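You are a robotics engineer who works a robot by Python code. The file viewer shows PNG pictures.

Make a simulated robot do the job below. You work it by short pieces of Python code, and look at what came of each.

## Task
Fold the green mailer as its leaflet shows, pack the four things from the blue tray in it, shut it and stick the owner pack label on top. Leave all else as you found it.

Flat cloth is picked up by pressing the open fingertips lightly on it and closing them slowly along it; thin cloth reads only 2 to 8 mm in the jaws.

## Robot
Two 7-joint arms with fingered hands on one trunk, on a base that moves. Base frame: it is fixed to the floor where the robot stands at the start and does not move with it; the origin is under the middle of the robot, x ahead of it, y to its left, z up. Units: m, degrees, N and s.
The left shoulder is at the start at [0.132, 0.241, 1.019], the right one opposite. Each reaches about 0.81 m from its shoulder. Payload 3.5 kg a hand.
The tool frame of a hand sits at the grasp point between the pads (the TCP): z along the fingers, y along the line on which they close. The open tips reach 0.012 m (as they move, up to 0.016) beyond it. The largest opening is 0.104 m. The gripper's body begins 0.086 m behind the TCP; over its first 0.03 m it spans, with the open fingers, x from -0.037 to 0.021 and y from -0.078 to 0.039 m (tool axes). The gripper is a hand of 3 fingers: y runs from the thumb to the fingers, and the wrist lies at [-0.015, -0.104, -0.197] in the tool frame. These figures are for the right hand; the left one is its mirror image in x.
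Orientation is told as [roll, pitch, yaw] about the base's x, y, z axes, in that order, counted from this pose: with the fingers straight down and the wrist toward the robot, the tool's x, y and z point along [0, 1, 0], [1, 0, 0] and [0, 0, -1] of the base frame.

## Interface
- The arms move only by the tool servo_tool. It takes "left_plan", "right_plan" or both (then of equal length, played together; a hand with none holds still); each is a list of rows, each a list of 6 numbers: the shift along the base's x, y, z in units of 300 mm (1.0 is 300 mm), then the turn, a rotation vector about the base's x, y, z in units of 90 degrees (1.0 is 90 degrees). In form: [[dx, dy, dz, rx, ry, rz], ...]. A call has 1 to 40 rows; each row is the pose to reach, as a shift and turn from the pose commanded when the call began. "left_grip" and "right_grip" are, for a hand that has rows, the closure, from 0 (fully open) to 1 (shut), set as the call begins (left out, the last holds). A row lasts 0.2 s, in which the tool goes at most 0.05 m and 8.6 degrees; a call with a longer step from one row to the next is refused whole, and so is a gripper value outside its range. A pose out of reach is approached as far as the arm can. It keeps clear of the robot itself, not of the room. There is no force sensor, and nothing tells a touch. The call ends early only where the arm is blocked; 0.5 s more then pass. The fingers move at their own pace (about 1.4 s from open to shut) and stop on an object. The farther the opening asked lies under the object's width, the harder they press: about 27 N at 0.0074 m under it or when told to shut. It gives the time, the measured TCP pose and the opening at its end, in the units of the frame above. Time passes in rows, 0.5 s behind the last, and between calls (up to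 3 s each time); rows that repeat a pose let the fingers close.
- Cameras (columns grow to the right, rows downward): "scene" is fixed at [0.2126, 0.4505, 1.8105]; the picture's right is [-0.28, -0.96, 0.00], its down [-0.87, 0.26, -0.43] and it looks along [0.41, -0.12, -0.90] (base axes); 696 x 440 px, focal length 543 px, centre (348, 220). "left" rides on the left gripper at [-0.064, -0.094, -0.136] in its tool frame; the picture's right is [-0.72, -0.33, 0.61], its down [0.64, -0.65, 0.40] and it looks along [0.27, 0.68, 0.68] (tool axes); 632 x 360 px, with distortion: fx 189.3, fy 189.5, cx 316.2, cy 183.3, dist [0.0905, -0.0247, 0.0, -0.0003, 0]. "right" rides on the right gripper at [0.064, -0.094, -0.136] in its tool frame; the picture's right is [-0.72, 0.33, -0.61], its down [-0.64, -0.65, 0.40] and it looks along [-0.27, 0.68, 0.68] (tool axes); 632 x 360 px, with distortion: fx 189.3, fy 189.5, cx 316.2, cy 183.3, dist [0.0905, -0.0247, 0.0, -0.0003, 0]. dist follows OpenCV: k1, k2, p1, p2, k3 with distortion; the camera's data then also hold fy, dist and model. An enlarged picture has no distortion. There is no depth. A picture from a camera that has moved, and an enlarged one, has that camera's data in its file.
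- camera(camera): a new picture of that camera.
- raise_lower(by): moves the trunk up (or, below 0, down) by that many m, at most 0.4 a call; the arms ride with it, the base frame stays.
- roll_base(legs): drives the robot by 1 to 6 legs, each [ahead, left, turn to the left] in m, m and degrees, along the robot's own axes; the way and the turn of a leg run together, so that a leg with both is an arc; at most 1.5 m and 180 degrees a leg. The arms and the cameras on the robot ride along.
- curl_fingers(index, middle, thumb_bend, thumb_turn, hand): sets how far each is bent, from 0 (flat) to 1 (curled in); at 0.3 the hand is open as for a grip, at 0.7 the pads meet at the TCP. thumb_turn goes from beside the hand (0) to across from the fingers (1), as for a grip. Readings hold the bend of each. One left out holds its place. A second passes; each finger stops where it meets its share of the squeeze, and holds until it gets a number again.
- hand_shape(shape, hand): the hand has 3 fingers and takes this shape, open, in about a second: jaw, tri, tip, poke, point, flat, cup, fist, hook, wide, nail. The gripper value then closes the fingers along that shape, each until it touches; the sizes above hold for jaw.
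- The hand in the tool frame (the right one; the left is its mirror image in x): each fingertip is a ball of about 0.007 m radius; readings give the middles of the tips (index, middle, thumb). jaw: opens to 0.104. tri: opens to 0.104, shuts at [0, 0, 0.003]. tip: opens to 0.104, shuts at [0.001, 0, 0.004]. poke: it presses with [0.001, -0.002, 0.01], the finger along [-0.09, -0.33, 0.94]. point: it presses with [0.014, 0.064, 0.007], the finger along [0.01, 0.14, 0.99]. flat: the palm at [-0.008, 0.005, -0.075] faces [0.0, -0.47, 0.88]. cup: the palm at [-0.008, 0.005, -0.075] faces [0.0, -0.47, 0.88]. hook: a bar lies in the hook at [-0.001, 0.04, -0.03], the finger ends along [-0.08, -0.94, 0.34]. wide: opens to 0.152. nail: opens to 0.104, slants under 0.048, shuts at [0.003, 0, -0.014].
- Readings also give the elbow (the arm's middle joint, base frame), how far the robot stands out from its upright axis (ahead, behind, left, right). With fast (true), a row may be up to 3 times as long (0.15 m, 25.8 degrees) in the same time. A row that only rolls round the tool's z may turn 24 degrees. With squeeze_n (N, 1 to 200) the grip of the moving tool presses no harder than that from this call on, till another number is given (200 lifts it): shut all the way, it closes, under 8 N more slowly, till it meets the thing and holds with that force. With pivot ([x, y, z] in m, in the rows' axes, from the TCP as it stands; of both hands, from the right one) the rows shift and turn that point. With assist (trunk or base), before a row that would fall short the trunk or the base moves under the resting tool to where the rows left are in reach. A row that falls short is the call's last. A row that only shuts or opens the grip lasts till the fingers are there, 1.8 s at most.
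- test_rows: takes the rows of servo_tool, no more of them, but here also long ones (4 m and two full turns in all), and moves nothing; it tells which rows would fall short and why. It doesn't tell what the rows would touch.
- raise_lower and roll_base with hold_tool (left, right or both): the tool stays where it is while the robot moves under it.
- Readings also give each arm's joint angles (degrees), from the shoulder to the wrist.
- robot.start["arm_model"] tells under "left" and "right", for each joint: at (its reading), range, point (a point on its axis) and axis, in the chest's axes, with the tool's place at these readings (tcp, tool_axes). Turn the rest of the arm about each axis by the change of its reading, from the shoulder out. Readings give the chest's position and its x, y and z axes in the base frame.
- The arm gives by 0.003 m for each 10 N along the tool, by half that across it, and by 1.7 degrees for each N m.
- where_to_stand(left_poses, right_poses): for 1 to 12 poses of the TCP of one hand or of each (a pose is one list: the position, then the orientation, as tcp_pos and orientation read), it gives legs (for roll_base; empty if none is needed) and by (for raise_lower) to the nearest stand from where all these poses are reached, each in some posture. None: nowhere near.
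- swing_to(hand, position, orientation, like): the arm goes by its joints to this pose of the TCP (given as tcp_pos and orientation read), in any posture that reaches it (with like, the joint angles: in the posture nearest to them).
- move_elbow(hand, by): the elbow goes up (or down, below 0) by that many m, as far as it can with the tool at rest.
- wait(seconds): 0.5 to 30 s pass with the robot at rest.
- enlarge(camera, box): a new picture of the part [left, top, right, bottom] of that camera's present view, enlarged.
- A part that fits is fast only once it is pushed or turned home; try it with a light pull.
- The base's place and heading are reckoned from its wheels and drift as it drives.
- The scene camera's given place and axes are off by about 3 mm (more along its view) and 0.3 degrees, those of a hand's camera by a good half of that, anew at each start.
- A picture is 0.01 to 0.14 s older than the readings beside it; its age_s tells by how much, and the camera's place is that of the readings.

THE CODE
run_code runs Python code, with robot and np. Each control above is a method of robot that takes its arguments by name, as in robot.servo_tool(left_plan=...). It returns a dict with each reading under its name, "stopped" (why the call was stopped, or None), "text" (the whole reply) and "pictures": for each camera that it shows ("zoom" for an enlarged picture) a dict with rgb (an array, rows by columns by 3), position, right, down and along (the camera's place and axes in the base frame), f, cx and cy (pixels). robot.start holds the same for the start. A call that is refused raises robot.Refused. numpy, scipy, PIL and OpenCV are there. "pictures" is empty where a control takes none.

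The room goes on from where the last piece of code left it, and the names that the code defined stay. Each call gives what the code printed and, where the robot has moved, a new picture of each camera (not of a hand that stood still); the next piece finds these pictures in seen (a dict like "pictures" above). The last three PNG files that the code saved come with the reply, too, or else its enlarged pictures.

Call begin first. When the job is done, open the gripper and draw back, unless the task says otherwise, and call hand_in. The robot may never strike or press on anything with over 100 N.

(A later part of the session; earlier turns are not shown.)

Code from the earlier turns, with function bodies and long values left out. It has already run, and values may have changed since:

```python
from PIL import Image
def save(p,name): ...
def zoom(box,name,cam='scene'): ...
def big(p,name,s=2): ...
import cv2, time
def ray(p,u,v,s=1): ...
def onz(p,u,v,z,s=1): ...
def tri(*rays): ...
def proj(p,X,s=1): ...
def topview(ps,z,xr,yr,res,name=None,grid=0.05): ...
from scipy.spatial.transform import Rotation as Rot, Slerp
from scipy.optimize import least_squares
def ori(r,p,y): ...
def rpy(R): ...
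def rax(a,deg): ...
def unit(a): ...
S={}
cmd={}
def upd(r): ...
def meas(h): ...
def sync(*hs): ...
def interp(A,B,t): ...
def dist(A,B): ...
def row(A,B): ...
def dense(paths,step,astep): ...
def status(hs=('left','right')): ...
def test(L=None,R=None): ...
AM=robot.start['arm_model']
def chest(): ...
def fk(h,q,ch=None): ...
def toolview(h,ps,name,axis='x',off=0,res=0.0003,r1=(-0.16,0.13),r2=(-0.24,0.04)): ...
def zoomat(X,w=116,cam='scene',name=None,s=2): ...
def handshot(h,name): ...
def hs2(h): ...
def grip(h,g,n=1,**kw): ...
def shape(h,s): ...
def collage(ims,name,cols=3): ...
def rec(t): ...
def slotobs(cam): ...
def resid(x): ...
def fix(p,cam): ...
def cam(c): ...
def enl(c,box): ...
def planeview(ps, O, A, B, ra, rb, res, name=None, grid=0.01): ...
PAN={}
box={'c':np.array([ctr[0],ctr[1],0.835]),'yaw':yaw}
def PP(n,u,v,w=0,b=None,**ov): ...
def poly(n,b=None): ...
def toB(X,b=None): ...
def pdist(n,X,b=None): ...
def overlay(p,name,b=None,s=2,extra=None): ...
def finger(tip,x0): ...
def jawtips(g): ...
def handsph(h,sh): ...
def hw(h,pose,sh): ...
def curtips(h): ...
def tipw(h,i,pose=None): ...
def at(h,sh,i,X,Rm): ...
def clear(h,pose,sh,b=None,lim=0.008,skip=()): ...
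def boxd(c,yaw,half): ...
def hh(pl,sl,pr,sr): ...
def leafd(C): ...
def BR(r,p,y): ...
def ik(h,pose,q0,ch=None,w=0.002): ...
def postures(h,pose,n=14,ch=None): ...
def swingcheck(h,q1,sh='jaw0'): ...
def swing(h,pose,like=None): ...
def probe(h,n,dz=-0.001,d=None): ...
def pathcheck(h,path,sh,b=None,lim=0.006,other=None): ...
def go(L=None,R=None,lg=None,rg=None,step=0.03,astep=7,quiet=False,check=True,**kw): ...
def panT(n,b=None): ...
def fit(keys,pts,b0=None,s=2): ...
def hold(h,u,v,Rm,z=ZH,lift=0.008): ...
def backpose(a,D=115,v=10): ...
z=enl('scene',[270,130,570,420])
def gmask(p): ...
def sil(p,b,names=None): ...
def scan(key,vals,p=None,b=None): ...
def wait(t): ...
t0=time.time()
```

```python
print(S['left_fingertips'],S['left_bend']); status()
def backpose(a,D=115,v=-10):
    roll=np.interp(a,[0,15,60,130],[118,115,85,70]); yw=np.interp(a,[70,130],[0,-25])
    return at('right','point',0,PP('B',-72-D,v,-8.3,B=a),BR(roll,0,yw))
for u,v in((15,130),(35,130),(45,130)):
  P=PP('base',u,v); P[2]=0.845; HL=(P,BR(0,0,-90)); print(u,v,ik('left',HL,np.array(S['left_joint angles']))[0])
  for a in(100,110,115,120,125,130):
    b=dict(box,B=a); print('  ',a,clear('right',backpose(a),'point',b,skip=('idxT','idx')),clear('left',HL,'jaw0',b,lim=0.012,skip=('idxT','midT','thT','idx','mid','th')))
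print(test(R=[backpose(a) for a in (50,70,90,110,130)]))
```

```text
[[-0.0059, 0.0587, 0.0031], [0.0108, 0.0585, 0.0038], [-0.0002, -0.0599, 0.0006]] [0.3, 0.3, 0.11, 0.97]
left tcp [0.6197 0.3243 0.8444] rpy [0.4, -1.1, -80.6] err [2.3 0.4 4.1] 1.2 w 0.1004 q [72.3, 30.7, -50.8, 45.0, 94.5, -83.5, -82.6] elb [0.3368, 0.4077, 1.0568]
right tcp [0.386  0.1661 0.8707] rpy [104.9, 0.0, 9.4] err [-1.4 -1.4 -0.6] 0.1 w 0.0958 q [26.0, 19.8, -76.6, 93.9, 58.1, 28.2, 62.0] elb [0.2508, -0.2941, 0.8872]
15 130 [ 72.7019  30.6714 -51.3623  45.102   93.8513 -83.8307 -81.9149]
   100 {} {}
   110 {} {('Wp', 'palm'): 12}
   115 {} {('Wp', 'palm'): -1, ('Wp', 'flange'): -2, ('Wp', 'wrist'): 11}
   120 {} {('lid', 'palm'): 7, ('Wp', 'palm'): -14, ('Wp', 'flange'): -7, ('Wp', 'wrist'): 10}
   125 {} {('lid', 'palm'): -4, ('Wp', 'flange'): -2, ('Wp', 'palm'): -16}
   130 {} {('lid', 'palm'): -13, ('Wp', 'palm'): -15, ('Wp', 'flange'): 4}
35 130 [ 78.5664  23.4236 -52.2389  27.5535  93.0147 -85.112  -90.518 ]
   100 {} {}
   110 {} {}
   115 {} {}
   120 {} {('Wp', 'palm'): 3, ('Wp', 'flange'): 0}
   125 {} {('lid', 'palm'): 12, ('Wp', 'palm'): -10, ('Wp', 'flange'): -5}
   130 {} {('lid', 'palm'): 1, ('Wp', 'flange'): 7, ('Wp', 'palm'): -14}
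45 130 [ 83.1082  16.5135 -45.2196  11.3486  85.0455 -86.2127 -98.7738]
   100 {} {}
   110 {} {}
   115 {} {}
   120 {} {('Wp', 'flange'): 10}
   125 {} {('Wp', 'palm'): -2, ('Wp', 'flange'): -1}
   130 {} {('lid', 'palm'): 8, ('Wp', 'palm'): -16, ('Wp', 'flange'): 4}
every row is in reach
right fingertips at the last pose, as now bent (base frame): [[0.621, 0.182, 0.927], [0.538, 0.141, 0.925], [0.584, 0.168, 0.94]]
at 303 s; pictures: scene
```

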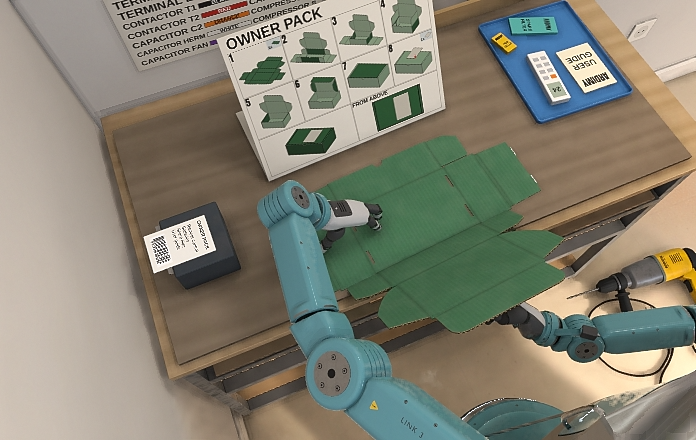

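```python
box['B']=46.5
go(L=(cmd['left'][0]+[0,0,0.025],cmd['left'][1]),quiet=True)
grip('left',1); print(S['left_fingertips'])
def low(h,pose,sh):
    N,C,Rr=hw(h,pose,sh); return (C[:,2]-Rr)[np.isin(N,['idxT','midT','thT'])].min()
def holdpose(h,u,v,Rm,press=0.004,sh=None,b=None):
    sh=curtips(h) if sh is None else sh
    P=PP('base',u,v,0,b); P[2]=0.85; z=low(h,(P,Rm),sh); P[2]+=0.8345-z-press; return (P,Rm)
def hold(h,u,v,Rm,press=0.004,up=0.015):
    T=holdpose(h,u,v,Rm,press); c=cmd[h]; zz=T[0][2]+press+up
    go(**{h[0].upper():[(np.r_[c[0][:2],max(c[0][2],zz)],c[1]),(np.r_[T[0][:2],zz],Rm)]},quiet=True)
    go(**{h[0].upper():T},step=0.004)
HL=holdpose('left',35,105,BR(0,-15,-68)); print(ik('left',HL,np.array(S['left_joint angles'])))
for a in(46,100,115,125,130):
    print(a,clear('left',HL,'jaw1',dict(box,B=a),lim=0.015,skip=('idxT','midT','thT','idx','mid','th')))
hold('left',35,105,BR(0,-15,-68))
def backpose(a,D=115,v=45):
    roll=np.interp(a,[0,15,60,130],[118,115,85,70]); yw=np.interp(a,[70,130],[0,-25])
    return at('right','point',0,PP('B',-72-D,v,-8.3,B=a),BR(roll,0,yw))
for a in(40,60,100,115): print(a,clear('right',backpose(a),'point',dict(box,B=max(a,46)),skip=('idxT','idx')))
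go(R=[backpose(a) for a in np.arange(35,116,5)],step=0.012)
box['B']=115; z=enl('scene',[270,130,570,420]); overlay(z,'o1.png'); status()
```

```text
[[-0.0067, 0.0024, 0.0045], [0.0106, 0.0026, 0.0042], [0.0001, -0.0076, 0.0025]]
(array([ 59.7072,  35.8499, -41.2571,  59.245 ,  98.1007, -64.2408,
       -65.8634]), np.float64(0.0002482622684032983))
46 {}
100 {}
115 {('Wp', 'palm'): 2, ('Wp', 'flange'): -1}
125 {('lid', 'palm'): 7, ('Wp', 'palm'): -14, ('Wp', 'flange'): 1}
130 {('lid', 'palm'): -3, ('Wp', 'flange'): 10, ('Wp', 'palm'): -16}
left tcp [0.642  0.3032 0.846 ] rpy [0.2, -15.2, -58.6] err [0.8 0.6 3.1] 0.3 w 0.0004 q [60.8, 37.1, -44.0, 59.9, 100.4, -62.8, -65.7] elb [0.2928, 0.4366, 1.0197]
40 {}
60 {}
100 {}
115 {}
right tcp [0.5252 0.2384 0.9295] rpy [73.2, 0.0, -9.4] err [ 0.8 -0.1  0.5] 0.1 w 0.0 q [45.3, 4.5, -70.3, 98.4, -20.0, -48.3, 135.7] elb [0.3384, -0.2027, 0.9225]
left tcp [0.6422 0.3031 0.8447] rpy [0.4, -15.1, -58.5] err [1.  0.5 1.8] 0.4 w 0.0004 q [60.8, 37.0, -44.0, 59.8, 100.3, -62.7, -65.8] elb [0.2928, 0.4366, 1.0197]
right tcp [0.5252 0.2384 0.9295] rpy [73.2, 0.0, -9.4] err [ 0.8 -0.1  0.5] 0.1 w 0.0 q [45.3, 4.5, -70.3, 98.4, -20.0, -48.3, 135.7] elb [0.3384, -0.2027, 0.9225]
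at 317 s; pictures: scene, right, left, o1.png
```

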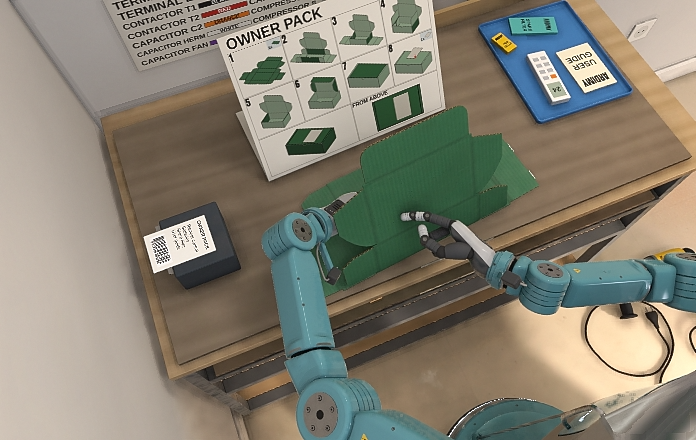

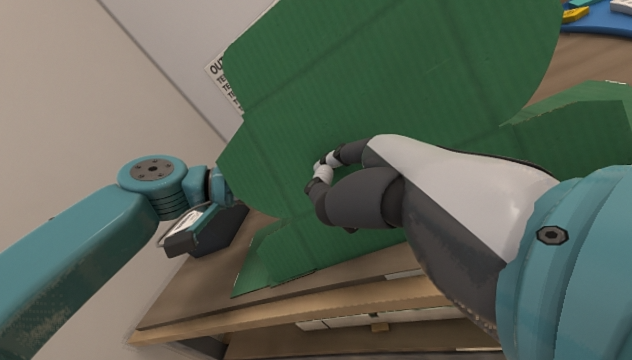

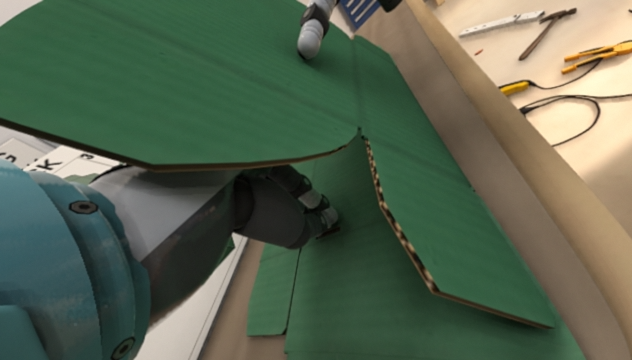

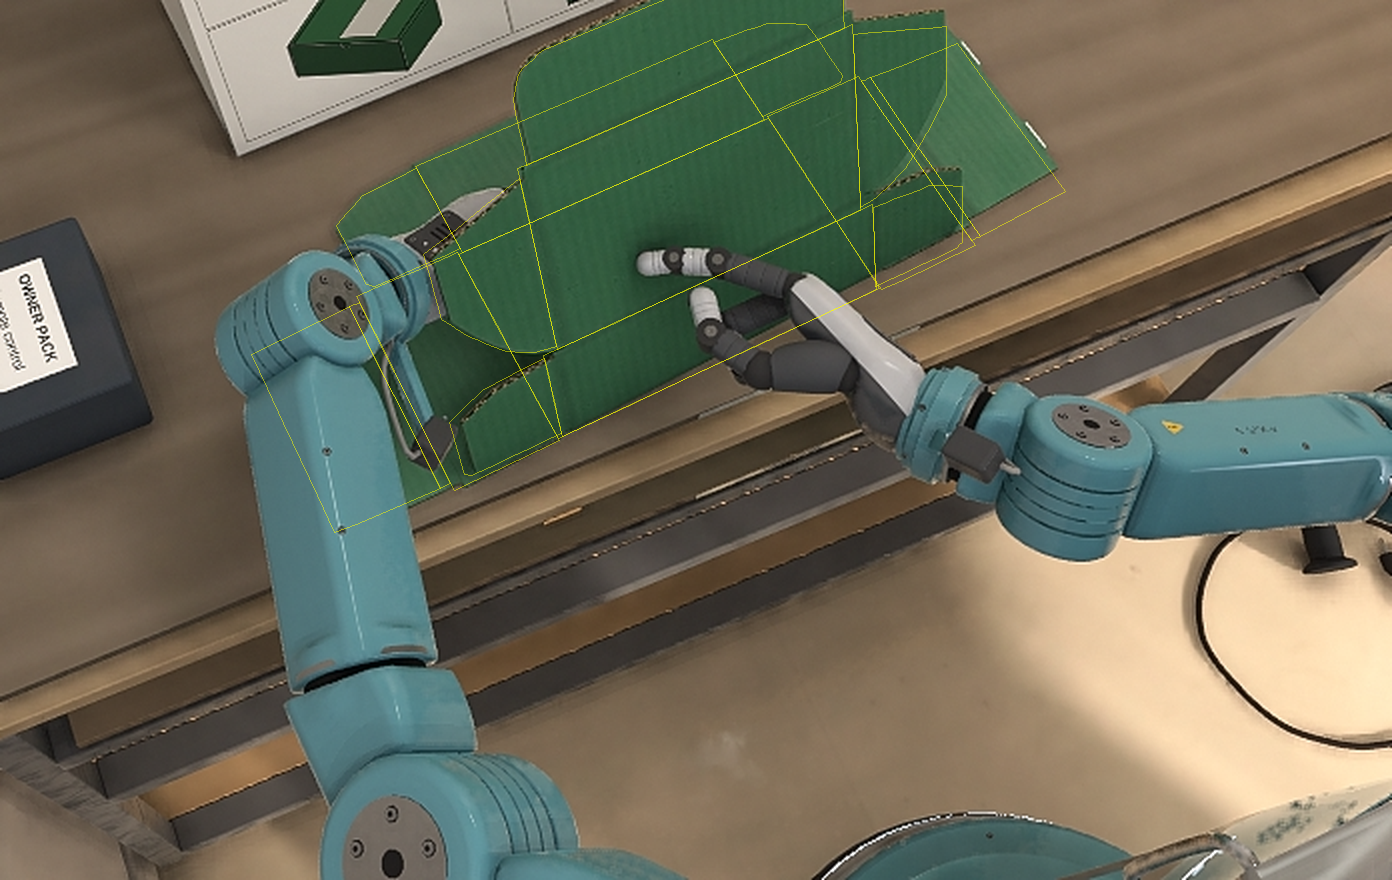

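```python
wait(22)
go(R=[backpose(a) for a in np.arange(110,54,-5)],step=0.012)
wait(1)
BX=[250,90,600,400]
z=enl('scene',BX)
for it in range(2):
    box['B']=scan('B',np.arange(60,110,0.5),z); box['yaw']=scan('yaw',np.arange(5,16,0.25),z)
print(box['B'],box['yaw']); overlay(z,'o1.png')
```

```text
right tcp [0.4137 0.203  0.9087] rpy [88.3, 0.0, 9.4] err [ 0.9 -0.2 -1.4] 0.0 w 0.0961 q [26.9, 16.0, -66.4, 107.2, -28.2, -16.4, 139.1] elb [0.2571, -0.2743, 0.8822]
95.5 12.5
at 342 s; pictures: scene, right, o1.png
```

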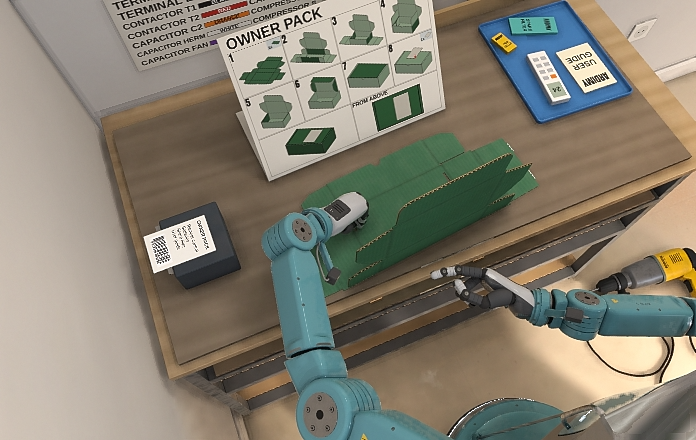

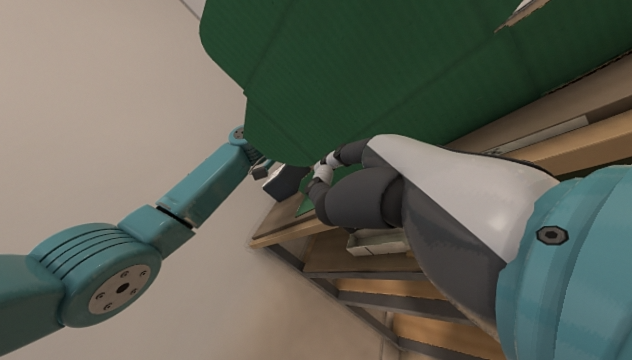

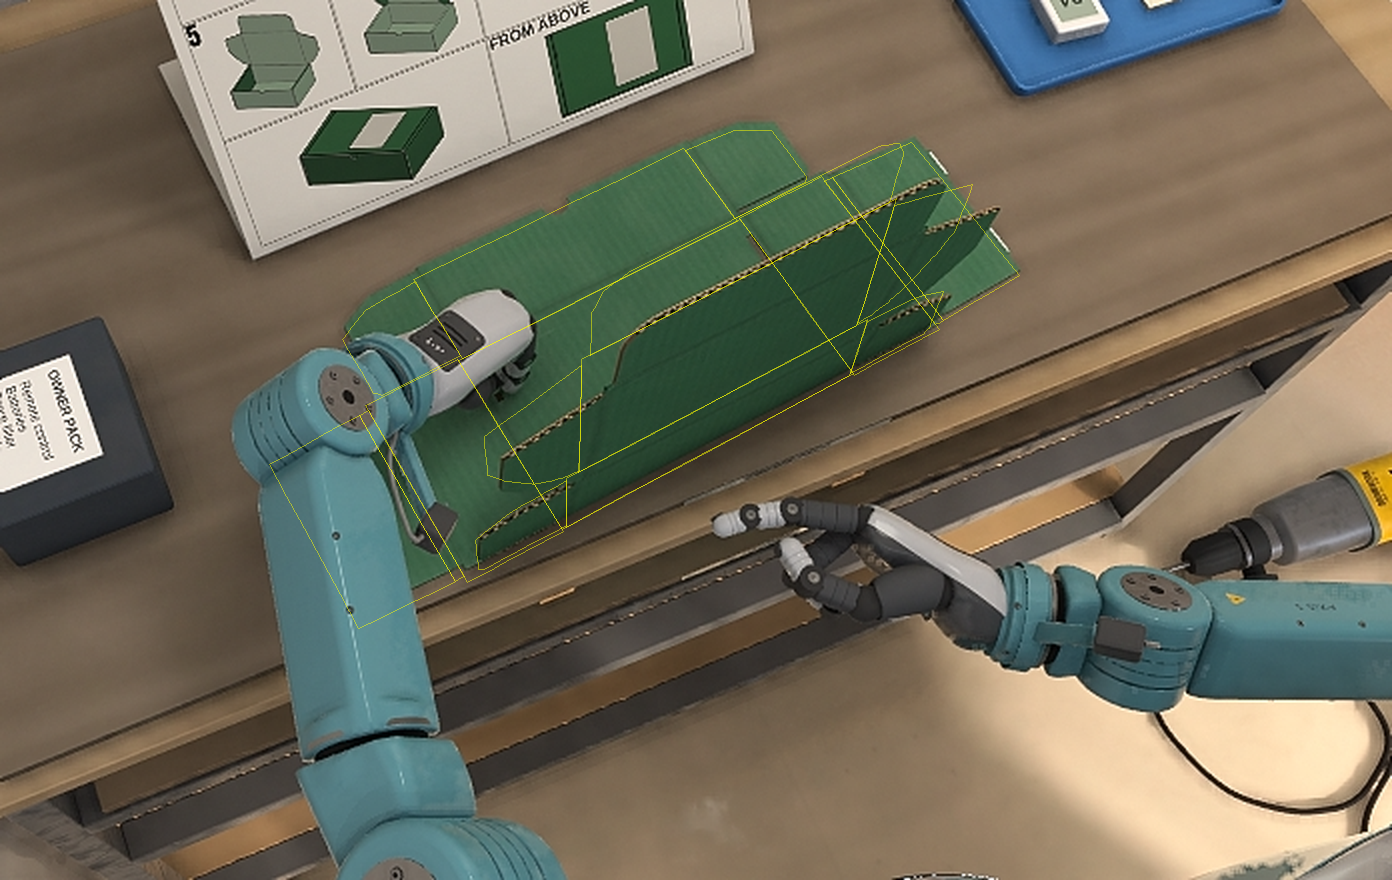

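```python
box.update(fit(['x','y','yaw','B','lid'],[('Im',-66,-270,z,1020,271),('Im',66,-270,z,914,137),('F',145,116,z,412,270),('base',72,-119,z,737,209),('Wp',-256,170.5,z,500,459),('Wm',-256,-170.5,z,999,207),('eBp',-127,183,z,478,538),('eBm',-127,-183,z,949,294),('tuck',-352,80,z,645,325),('tuck',-352,-80,z,925,187)]))
```

```text
{'x': 631.1, 'y': 193.0, 'yaw': 11.7, 'B': 86.3, 'lid': 1.6} res [1.6 1.5 1.3 3.1 0.3 2.5 1.5 1.1 9.2 4.3]
at 342 s; pictures: none, as the robot has not moved
```

```python
go(L=[(cmd['left'][0]+[0,0,0.02],cmd['left'][1]),(cmd['left'][0]+[-0.02,0.10,0.09],cmd['left'][1]),(np.array([0.47,0.45,1.02]),BR(0,-10,-60))],R=[(np.array([0.40,-0.05,0.95]),ori(70,0,10)),(np.array([0.42,-0.2,1.02]),ori(50,0,10))])
def chestat(x,y,hd,zc):
    bow=np.interp(zc,[1.026,1.167,1.223,1.35],[18.3,9.2,6.5,0]); dx=np.interp(zc,[1.026,1.167,1.223,1.35],[0.111,0.059,0.0376,0])
    Rz=rax([0,0,1],hd); return np.array([x,y,zc])+Rz@[dx,0,0],Rz@rax([0,1,0],bow)
def track(h,poses,q0,ch=None):
    rg=np.array(AM[h]['range']); mid=rg.mean(1); half=(rg[:,1]-rg[:,0])/2; q=np.array(q0,float); out=[]
    for P in poses:
        def f(x):
            p,Rm,_=fk(h,x,ch); return np.r_[(p-P[0])*1000,Rot.from_matrix(Rm@P[1].T).as_rotvec()*300,((x-mid)/half)**3*0.8,(x-q)*0.005]
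        s=least_squares(f,np.clip(q,rg[:,0]+.1,rg[:,1]-.1),bounds=(rg[:,0],rg[:,1]),max_nfev=40); q=s.x
        out.append((q.round(0),round(float(np.linalg.norm(s.fun[:6])),1),round(float(np.minimum(q-rg[:,0],rg[:,1]-q).min()))))
    return out
G0=PP('tuck',-337,0); print(G0)
def turnpose(phi,c):  # phi: box yaw
    return (np.r_[c,0]+rax([0,0,1],phi)@[-0.056,0,G0[2]+0.03],ori(0,0,phi-180))
for rx,zc in((0.12,1.35),(0.12,1.5),(0.2,1.4),(0.2,1.55)):
    ch=chestat(rx,0.015,6,zc)
    poses=[(G0,ori(0,0,11.7-180))]+[turnpose(p,c) for p,c in((12,(0.59,0.16)),(40,(0.57,0.14)),(70,(0.56,0.13)),(100,(0.56,0.13)),(130,(0.56,0.13)),(160,(0.6,0.1)),(186,(0.64,0.08)))]
    for q0 in([90,60,-100,60,100,-100,-150],[100,50,-110,60,-60,100,40]):
        o=track('left',poses,q0,ch); print(rx,zc,[(a[1],a[2]) for a in o],o[0][0],o[-1][0])
```

```text
Traceback (most recent call last):
  File "code36", line 2, in <module>
    go(L=[(cmd['left'][0]+[0,0,0.02],cmd['left'][1]),(cmd['left'][0]+[-0.02,0.10,0.09],cmd['left'][1]),(np.array([0.47,0.45,1.02]),BR(0,-10,-60))],R=[(np.array([0.40,-0.05,0.95]),ori(70,0,10)),(np.array([0.42,-0.2,1.02]),ori(50,0,10))])
    ~~^^^^^^^^^^^^^^^^^^^^^^^^^^^^^^^^^^^^^^^^^^^^^^^^^^^^^^^^^^^^^^^^^^^^^^^^^^^^^^^^^^^^^^^^^^^^^^^^^^^^^^^^^^^^^^^^^^^^^^^^^^^^^^^^^^^^^^^^^^^^^^^^^^^^^^^^^^^^^^^^^^^^^^^^^^^^^^^^^^^^^^^^^^^^^^^^^^^^^^^^^^^^^^^^^^^^^^^^^^^^^^^^^^^^^^
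  File "code22", line 11, in go
    if 'fall short' in t: raise RuntimeError('n=%d '%n+t)
                          ^^^^^^^^^^^^^^^^^^^^^^^^^^^^^^^
RuntimeError: n=22 right hand would fall short: row 11, 12, 13, 14 (row 11: joint 4 at its end (1 is at the shoulder); short by 0.028 m and 4.0 degrees; another posture of the arm reaches the last pose; with assist the robot looks for a place from which the rows are in reach)
left fingertips at the last pose, as now bent (base frame): [[0.467, 0.443, 1.016], [0.479, 0.458, 1.018], [0.471, 0.451, 1.02]]
right fingertips at the last pose, as now bent (base frame): [[0.481, -0.181, 1.03], [0.422, -0.251, 1.05], [0.451, -0.204, 1.05]]
at 342 s; pictures: scene
```

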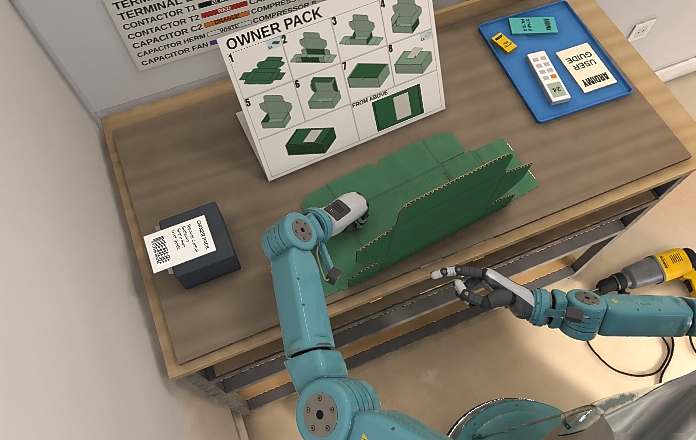

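```python
go(L=[(cmd['left'][0]+[0,0,0.02],cmd['left'][1]),(cmd['left'][0]+[-0.02,0.10,0.09],cmd['left'][1]),(np.array([0.47,0.45,1.02]),BR(0,-10,-60))],R=[(np.array([0.44,0.05,0.92]),ori(80,0,10)),(np.array([0.46,-0.2,0.96]),ori(70,0,10))])
def chestat(x,y,hd,zc):
    bow=np.interp(zc,[1.026,1.167,1.223,1.35],[18.3,9.2,6.5,0]); dx=np.interp(zc,[1.026,1.167,1.223,1.35],[0.111,0.059,0.0376,0])
    Rz=rax([0,0,1],hd); return np.array([x,y,zc])+Rz@[dx,0,0],Rz@rax([0,1,0],bow)
def track(h,poses,q0,ch=None):
    rg=np.array(AM[h]['range']); mid=rg.mean(1); half=(rg[:,1]-rg[:,0])/2; q=np.array(q0,float); out=[]
    for P in poses:
        def f(x):
            p,Rm,_=fk(h,x,ch); return np.r_[(p-P[0])*1000,Rot.from_matrix(Rm@P[1].T).as_rotvec()*300,((x-mid)/half)**3*0.8,(x-q)*0.005]
        s=least_squares(f,np.clip(q,rg[:,0]+.1,rg[:,1]-.1),bounds=(rg[:,0],rg[:,1]),max_nfev=40); q=s.x
        out.append((q.round(0),round(float(np.linalg.norm(s.fun[:6])),1),round(float(np.minimum(q-rg[:,0],rg[:,1]-q).min()))))
    return out
G0=PP('tuck',-337,0); print(G0)
def turnpose(phi,c):  # phi: box yaw
    return (np.r_[c,0]+rax([0,0,1],phi)@[-0.056,0,G0[2]+0.03],ori(0,0,phi-180))
for rx,zc in((0.12,1.35),(0.12,1.5),(0.2,1.4),(0.2,1.55)):
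    ch=chestat(rx,0.015,6,zc)
    poses=[(G0,ori(0,0,11.7-180))]+[turnpose(p,c) for p,c in((12,(0.59,0.16)),(40,(0.57,0.14)),(70,(0.56,0.13)),(100,(0.56,0.13)),(130,(0.56,0.13)),(160,(0.6,0.1)),(186,(0.64,0.08)))]
    for q0 in([90,60,-100,60,100,-100,-150],[100,50,-110,60,-60,100,40]):
        o=track('left',poses,q0,ch); print(rx,zc,[(a[1],a[2]) for a in o],o[0][0],o[-1][0])
```

```text
left tcp [0.4702 0.4487 1.0196] rpy [0.2, -9.8, -48.4] err [ 0.2 -1.3 -0.4] 0.3 w 0.0004 q [47.0, 85.4, -28.2, 97.9, 121.2, -66.5, -48.4] elb [0.1125, 0.5532, 1.1509]
right tcp [ 0.4597 -0.1995  0.9604] rpy [70.0, 0.0, 10.1] err [-0.3  0.5  0.4] 0.1 w 0.0961 q [-51.7, 80.6, 32.1, 121.8, -11.7, 25.8, 150.2] elb [0.1637, -0.5281, 1.1245]
[0.5488 0.1759 1.099 ]
0.12 1.35 [(0.0, 7), (0.0, 8), (0.0, 23), (0.0, 38), (0.0, 48), (0.0, 49), (0.0, 42), (0.0, 32)] [  87.   11.  -97.   52.  120. -108. -131.] [ 84.   9. -85.  72.  49. -76.  66.]
0.12 1.35 [(0.0, 12), (0.0, 13), (0.0, 31), (0.0, 39), (0.0, 30), (0.0, 0), (69.3, 0), (152.3, 0)] [  92.   10. -109.   52.  -50.  103.   46.] [ 107.    5. -147.   57.  -13.   20.  172.]
0.12 1.5 [(0.0, 12), (0.0, 14), (0.0, 28), (0.0, 39), (0.0, 44), (0.0, 46), (0.0, 36), (0.0, 26)] [  69.   -3.  -89.   20.   99. -103. -151.] [ 61.   3. -73.  59.  26. -66.  61.]
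0.12 1.5 [(0.0, 14), (0.0, 18), (0.0, 33), (0.0, 40), (0.0, 33), (5.9, 0), (65.2, 0), (115.7, 0)] [  71.   -4. -101.   20.  -69.  101.   29.] [  70.  -13. -147.    2.  -23.   34.  172.]
0.2 1.4 [(0.0, 20), (0.0, 20), (0.0, 33), (0.0, 42), (0.0, 36), (0.0, 29), (0.0, 37), (0.0, 33)] [  82.   24.  -98.   82.  117.  -95. -117.] [ 77.  17. -88.  95.  41. -82.  80.]
0.2 1.4 [(0.0, 25), (0.0, 26), (0.0, 43), (0.0, 42), (0.0, 13), (33.2, 0), (100.1, 0), (0.0, 19)] [  88.   23. -107.   82.  -56.   90.   59.] [ 109.    6. -128.   95.   63.  -54.  103.]
0.2 1.55 [(0.0, 25), (0.0, 25), (0.0, 37), (0.0, 47), (0.0, 50), (0.0, 45), (0.0, 41), (0.0, 32)] [  63.   16.  -95.   61.  102.  -90. -131.] [ 43.   9. -66.  79.  10. -74.  63.]
0.2 1.55 [(0.0, 29), (0.0, 30), (0.0, 43), (0.0, 48), (0.0, 24), (0.0, 9), (45.6, 0), (130.3, 0)] [  68.   15. -104.   61.  -70.   86.   48.] [  18.   -7.   -7.   79. -164.   58.  172.]
at 347 s; pictures: scene, right, left
```

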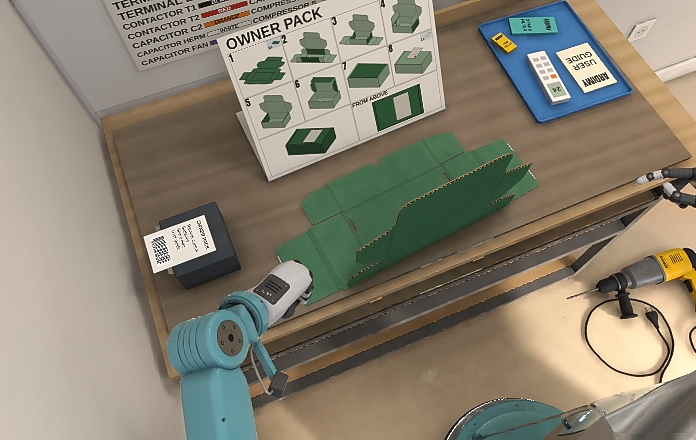

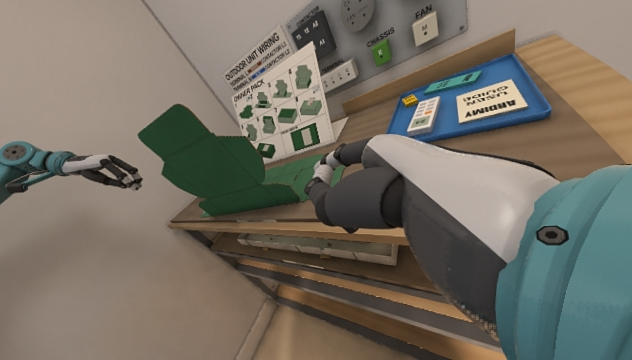

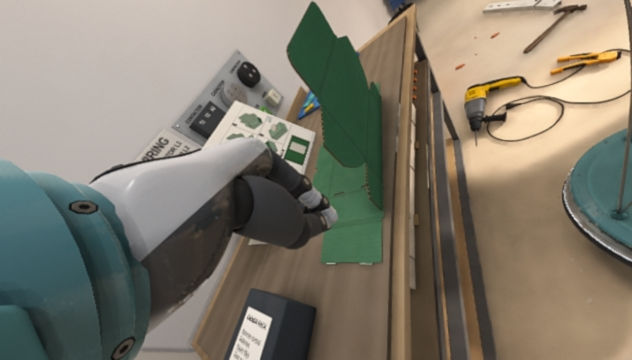

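```python
upd(robot.raise_lower(by=0.25)); sync()
upd(robot.roll_base(legs=[[0.075,0.0,0.0]])); sync(); status(); print(S['robot x, y, heading'],S['chest position'],S['chest axes'],S['stands out'])
shape('right','jaw'); grip('left',0.45)
T=(np.array([0.52,-0.17,1.05]),ori(20,0,40))
q=track('right',[T]*3,[50,30,-50,80,-90,60,-110])[-1]; print(q); swingcheck('right',q[0])
TL=(G0+[0,0.0,0.07],ori(0,0,11.7-180))
ql=track('left',[TL]*3,[87,11,-97,52,120,-108,-131])[-1]; print(ql); swingcheck('left',ql[0])
```

```text
left tcp [0.5447 0.4586 1.2705] rpy [0.1, -9.8, -48.3] err [0. 0. 0.] 0.0 w 0.0004 q [44.5, 65.1, -17.3, 85.6, 102.4, -83.2, -44.7] elb [0.2107, 0.5323, 1.3357]
right tcp [ 0.5352 -0.1925  1.2105] rpy [70.0, 0.0, 10.1] err [0. 0. 0.] 0.0 w 0.0961 q [-46.4, 104.4, 8.4, 113.1, 38.1, 31.4, 111.5] elb [0.2837, -0.5073, 1.4464]
[0.1267, 0.0114, 5.8] [0.1321, 0.0107, 1.4146] [[0.9944, 0.1034, -0.0202], [-0.1034, 0.9946, 0.0], [0.0201, 0.0021, 0.9998]] [0.504, 0.24, 0.59, 0.602]
(array([  66.,   69.,  -97.,  112.,  -94.,   26., -172.]), 0.0, 0)
wall gap 0.856 zmin 1.034 {}
(array([  90.,   14.,  -99.,   58.,  122., -106., -128.]), 0.0, 9)
wall gap 0.108 zmin 1.15 {}
at 355 s; pictures: scene, right, left
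```

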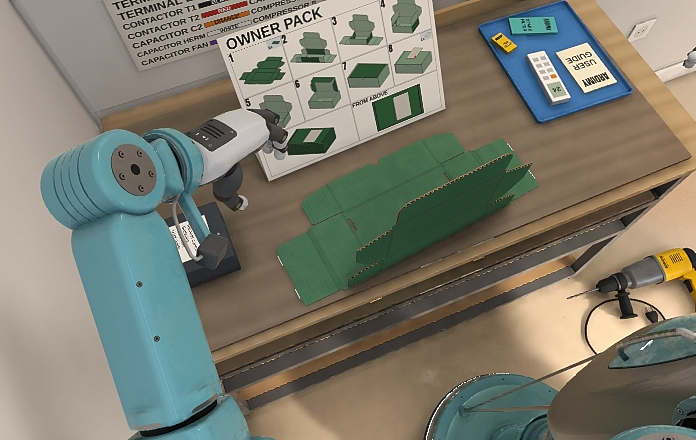

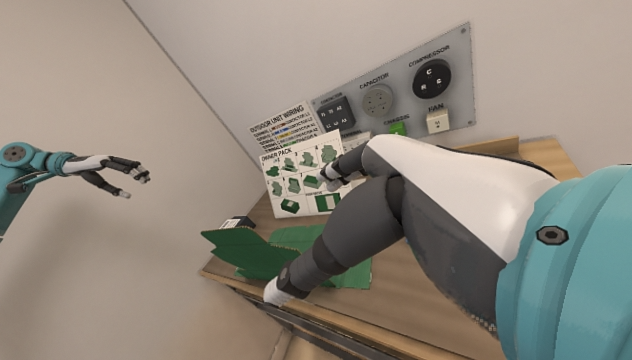

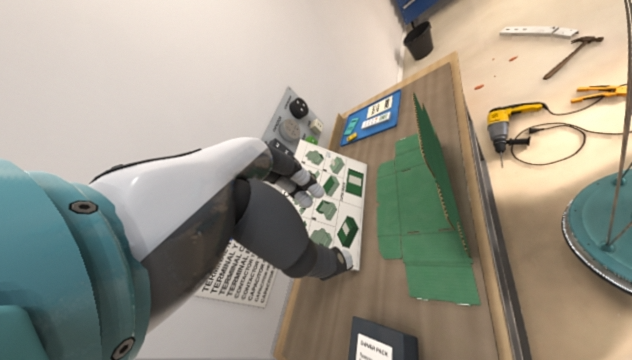

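```python
T=(np.array([0.52,-0.20,1.08]),ori(10,0,15))
o=postures('right',T); 
q=track('right',[T]*3,[50,30,-60,90,70,-50,70])[-1]; print(q); swingcheck('right',q[0]); swing('right',T,q[0])
swing('left',TL,ql[0])
zl=cam('left'); zr=cam('right'); overlay(zr,'o1.png'); overlay(zl,'o2.png')
```

```text
14 [  7.  62. -26. 130.  40. -60.  45.] elbow [ 0.2438 -0.4816  1.2665]
   14 [ 59.  76. -87. 130.  34. -46.  69.] elbow [ 0.2932 -0.5005  1.361 ]
   14 [  37.   74.  -63.  130. -144.   49. -118.] elbow [ 0.2791 -0.5     1.3357]
   14 [  4.  59. -21. 130.  40. -62.  42.] elbow [ 0.2372 -0.4746  1.2524]
   14 [  12.   66.  -34.  130. -141.   57. -130.] elbow [ 0.2539 -0.4899  1.2872]
   14 [  1.   2.  15. 130.  24. -97. -10.] elbow [ 0.2029 -0.244   1.1136]
(array([ 31.,  73., -56., 130.,  37., -51.,  59.]), 0.0, 14)
wall gap 0.889 zmin 1.066 {}
right tcp [ 0.5198 -0.2016  1.0808] rpy [9.8, 0.0, 14.8] err [-0.2 -1.6  0.8] 0.3 w 0.1037 q [28.1, 72.5, -52.4, 130.7, 37.3, -51.9, 58.5] elb [0.2717, -0.4975, 1.3214]
left tcp [0.5488 0.1763 1.1682] rpy [-0.2, 0.2, -168.2] err [-0.   0.4 -0.8] 0.3 w 0.0555 q [88.6, 14.3, -97.1, 58.4, 120.4, -106.0, -128.0] elb [0.4228, 0.3292, 1.4044]
at 361 s; pictures: scene, right, left, o1.png, o2.png
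```

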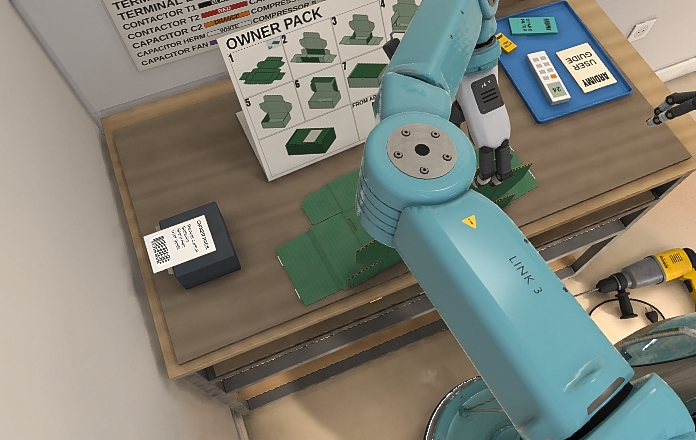

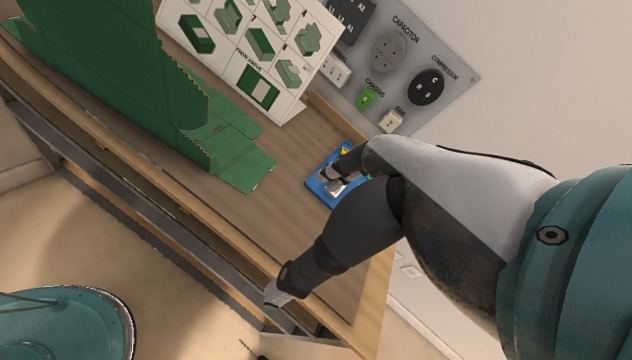

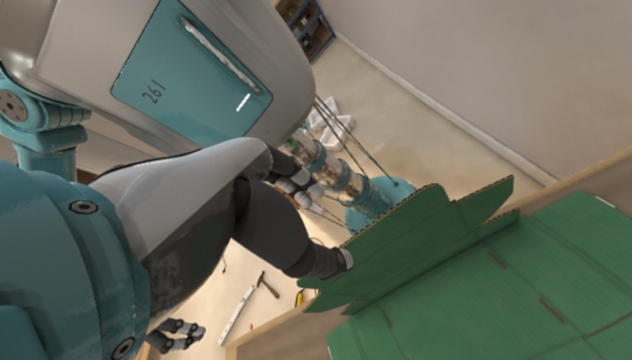

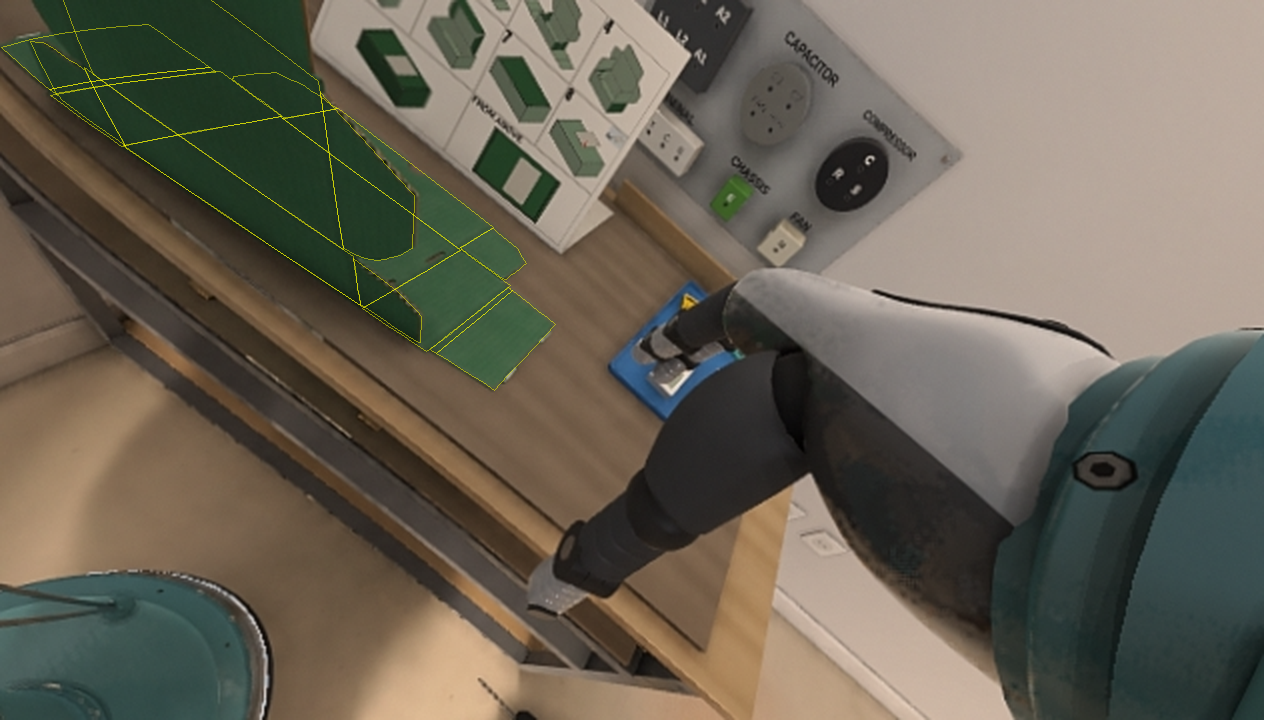

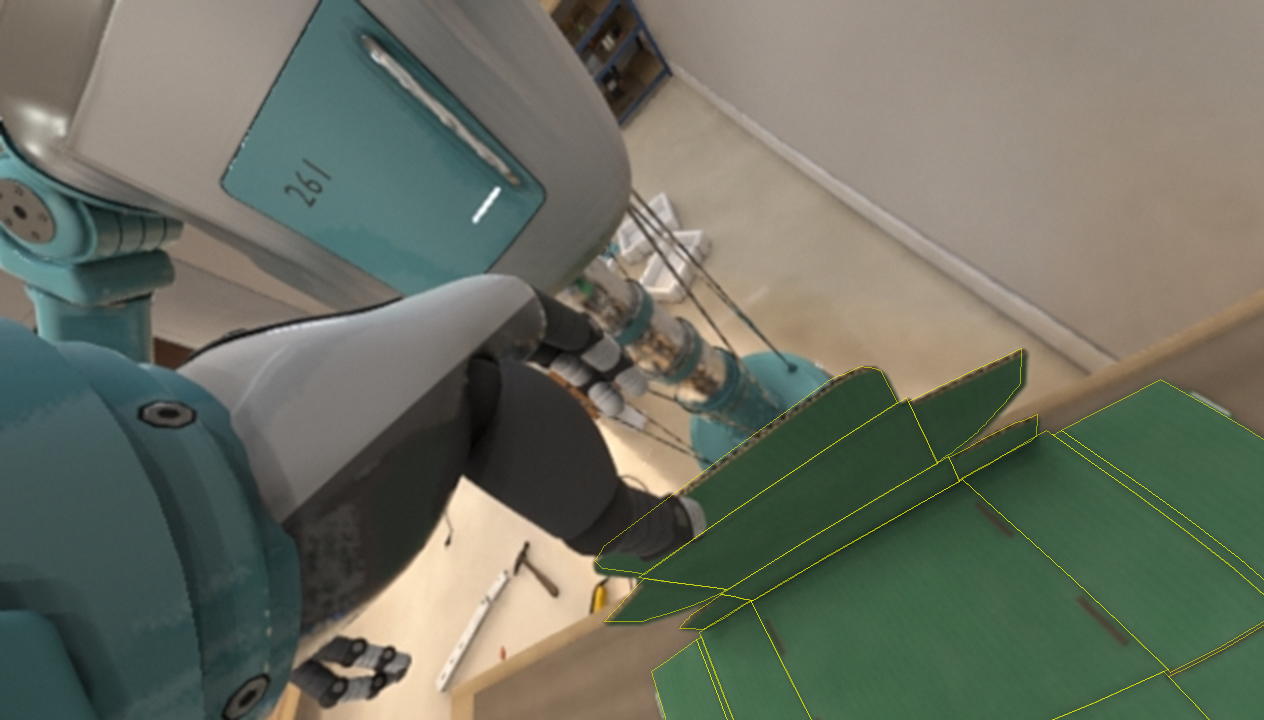

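```python
Rg=ori(0,0,11.7-180); G0=PP('tuck',-335,0)
pl=[(np.r_[0.56,0.15,G0[2]+0.09],ori(0,0,a-180)) for a in(11.7,45,80,115,150,186.5)]
print(test(L=[(G0,Rg),(G0+[0,0,0.09],Rg)]+pl))
go(L=(G0,Rg),step=0.015)
grip('left',1,squeeze_n=18); print(S['left_grip_width'],S['left_fingertips'])
go(L=(G0+[0,0,0.03],Rg),step=0.006)
overlay(cam('right'),'o1.png')
```

```text
every row is in reach
left fingertips at the last pose, as now bent (base frame): [[0.596, 0.148, 1.183], [0.595, 0.165, 1.183], [0.523, 0.146, 1.184]]
left tcp [0.5506 0.1755 1.0969] rpy [0.1, 0.1, -168.1] err [ 1.7 -0.4 -0.1] 0.2 w 0.0555 q [80.9, 11.3, -97.9, 51.6, 114.8, -101.8, -133.5] elb [0.4203, 0.3142, 1.3608]
0.0001 [[-0.0092, 0.0044, 0.0038], [0.0112, 0.0047, 0.003], [-0.0006, -0.0088, 0.0032]]
left tcp [0.5488 0.1756 1.1261] rpy [0.0, 0.2, -168.1] err [-0.1 -0.3 -0.9] 0.3 w 0.0001 q [83.9, 12.9, -97.6, 55.2, 117.0, -103.3, -130.9] elb [0.4184, 0.3237, 1.3824]
at 366 s; pictures: scene, left, o1.png
```

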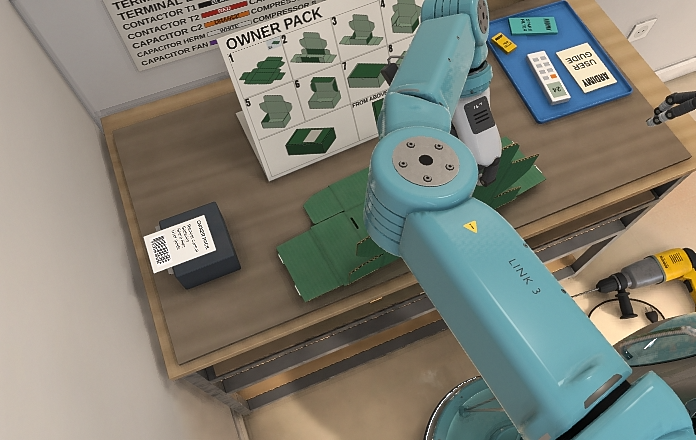

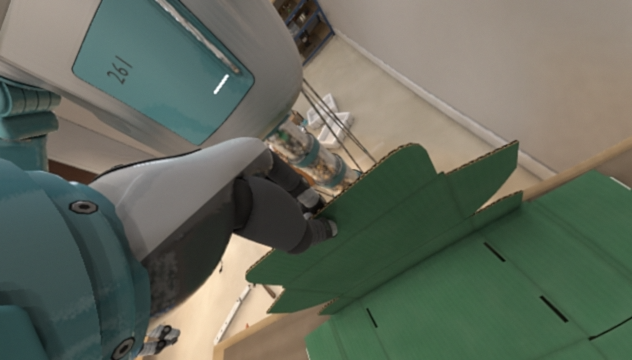

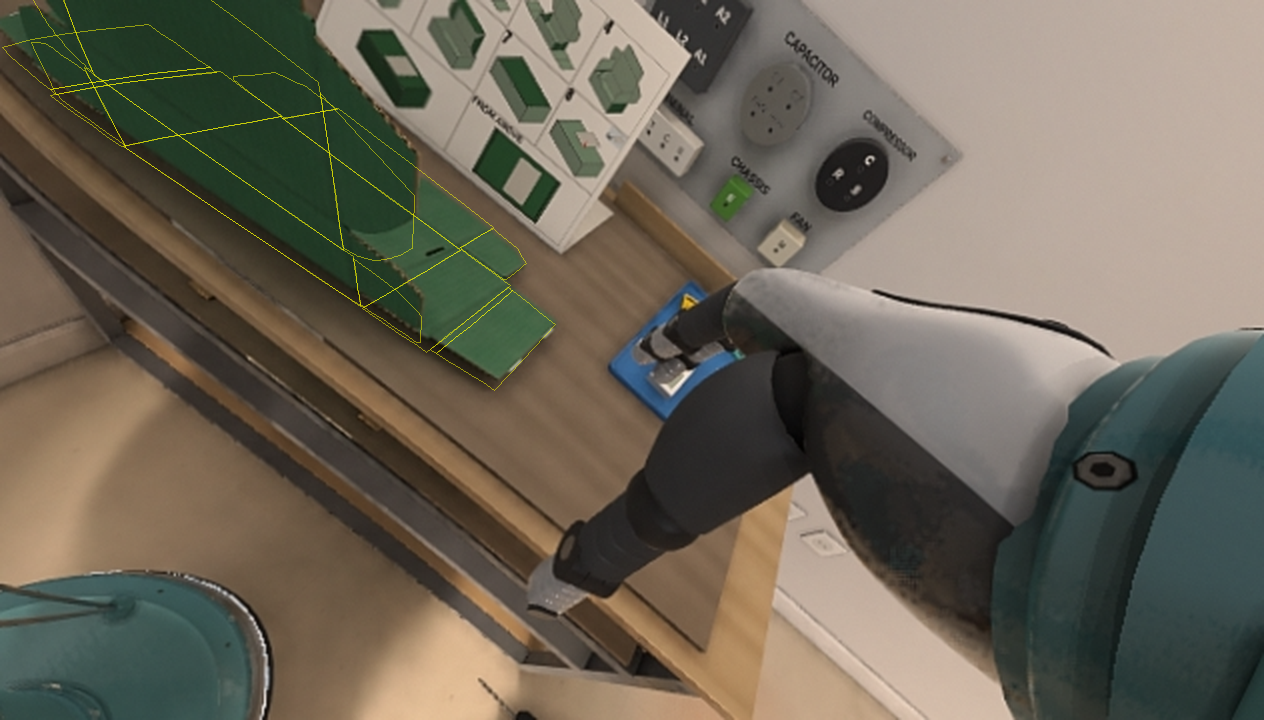

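```python
go(L=(G0+[0,0,0.095],Rg),step=0.008); wait(1)
zA=cam('right'); big(zA,'o1.png')
pz=lambda a:(np.r_[0.56,0.15,G0[2]+0.095],ori(0,0,a-180))
go(L=pz(50),step=0.008,astep=3); wait(1)
zB=cam('right'); big(zB,'o2.png')
```

```text
left tcp [0.5493 0.1763 1.1923] rpy [0.1, 0.1, -168.1] err [0.4 0.4 0.3] 0.2 w 0.0001 q [90.4, 14.8, -95.6, 59.2, 121.4, -108.0, -126.4] elb [0.417, 0.3312, 1.4159]
left tcp [0.5601 0.1489 1.1914] rpy [0.0, -0.2, -129.8] err [ 0.1 -1.1 -0.6] 0.3 w 0.0001 q [88.8, 22.8, -92.2, 67.5, 126.4, -87.8, -93.1] elb [0.4048, 0.3741, 1.4048]
at 374 s; pictures: scene, left, o1.png, o2.png
```

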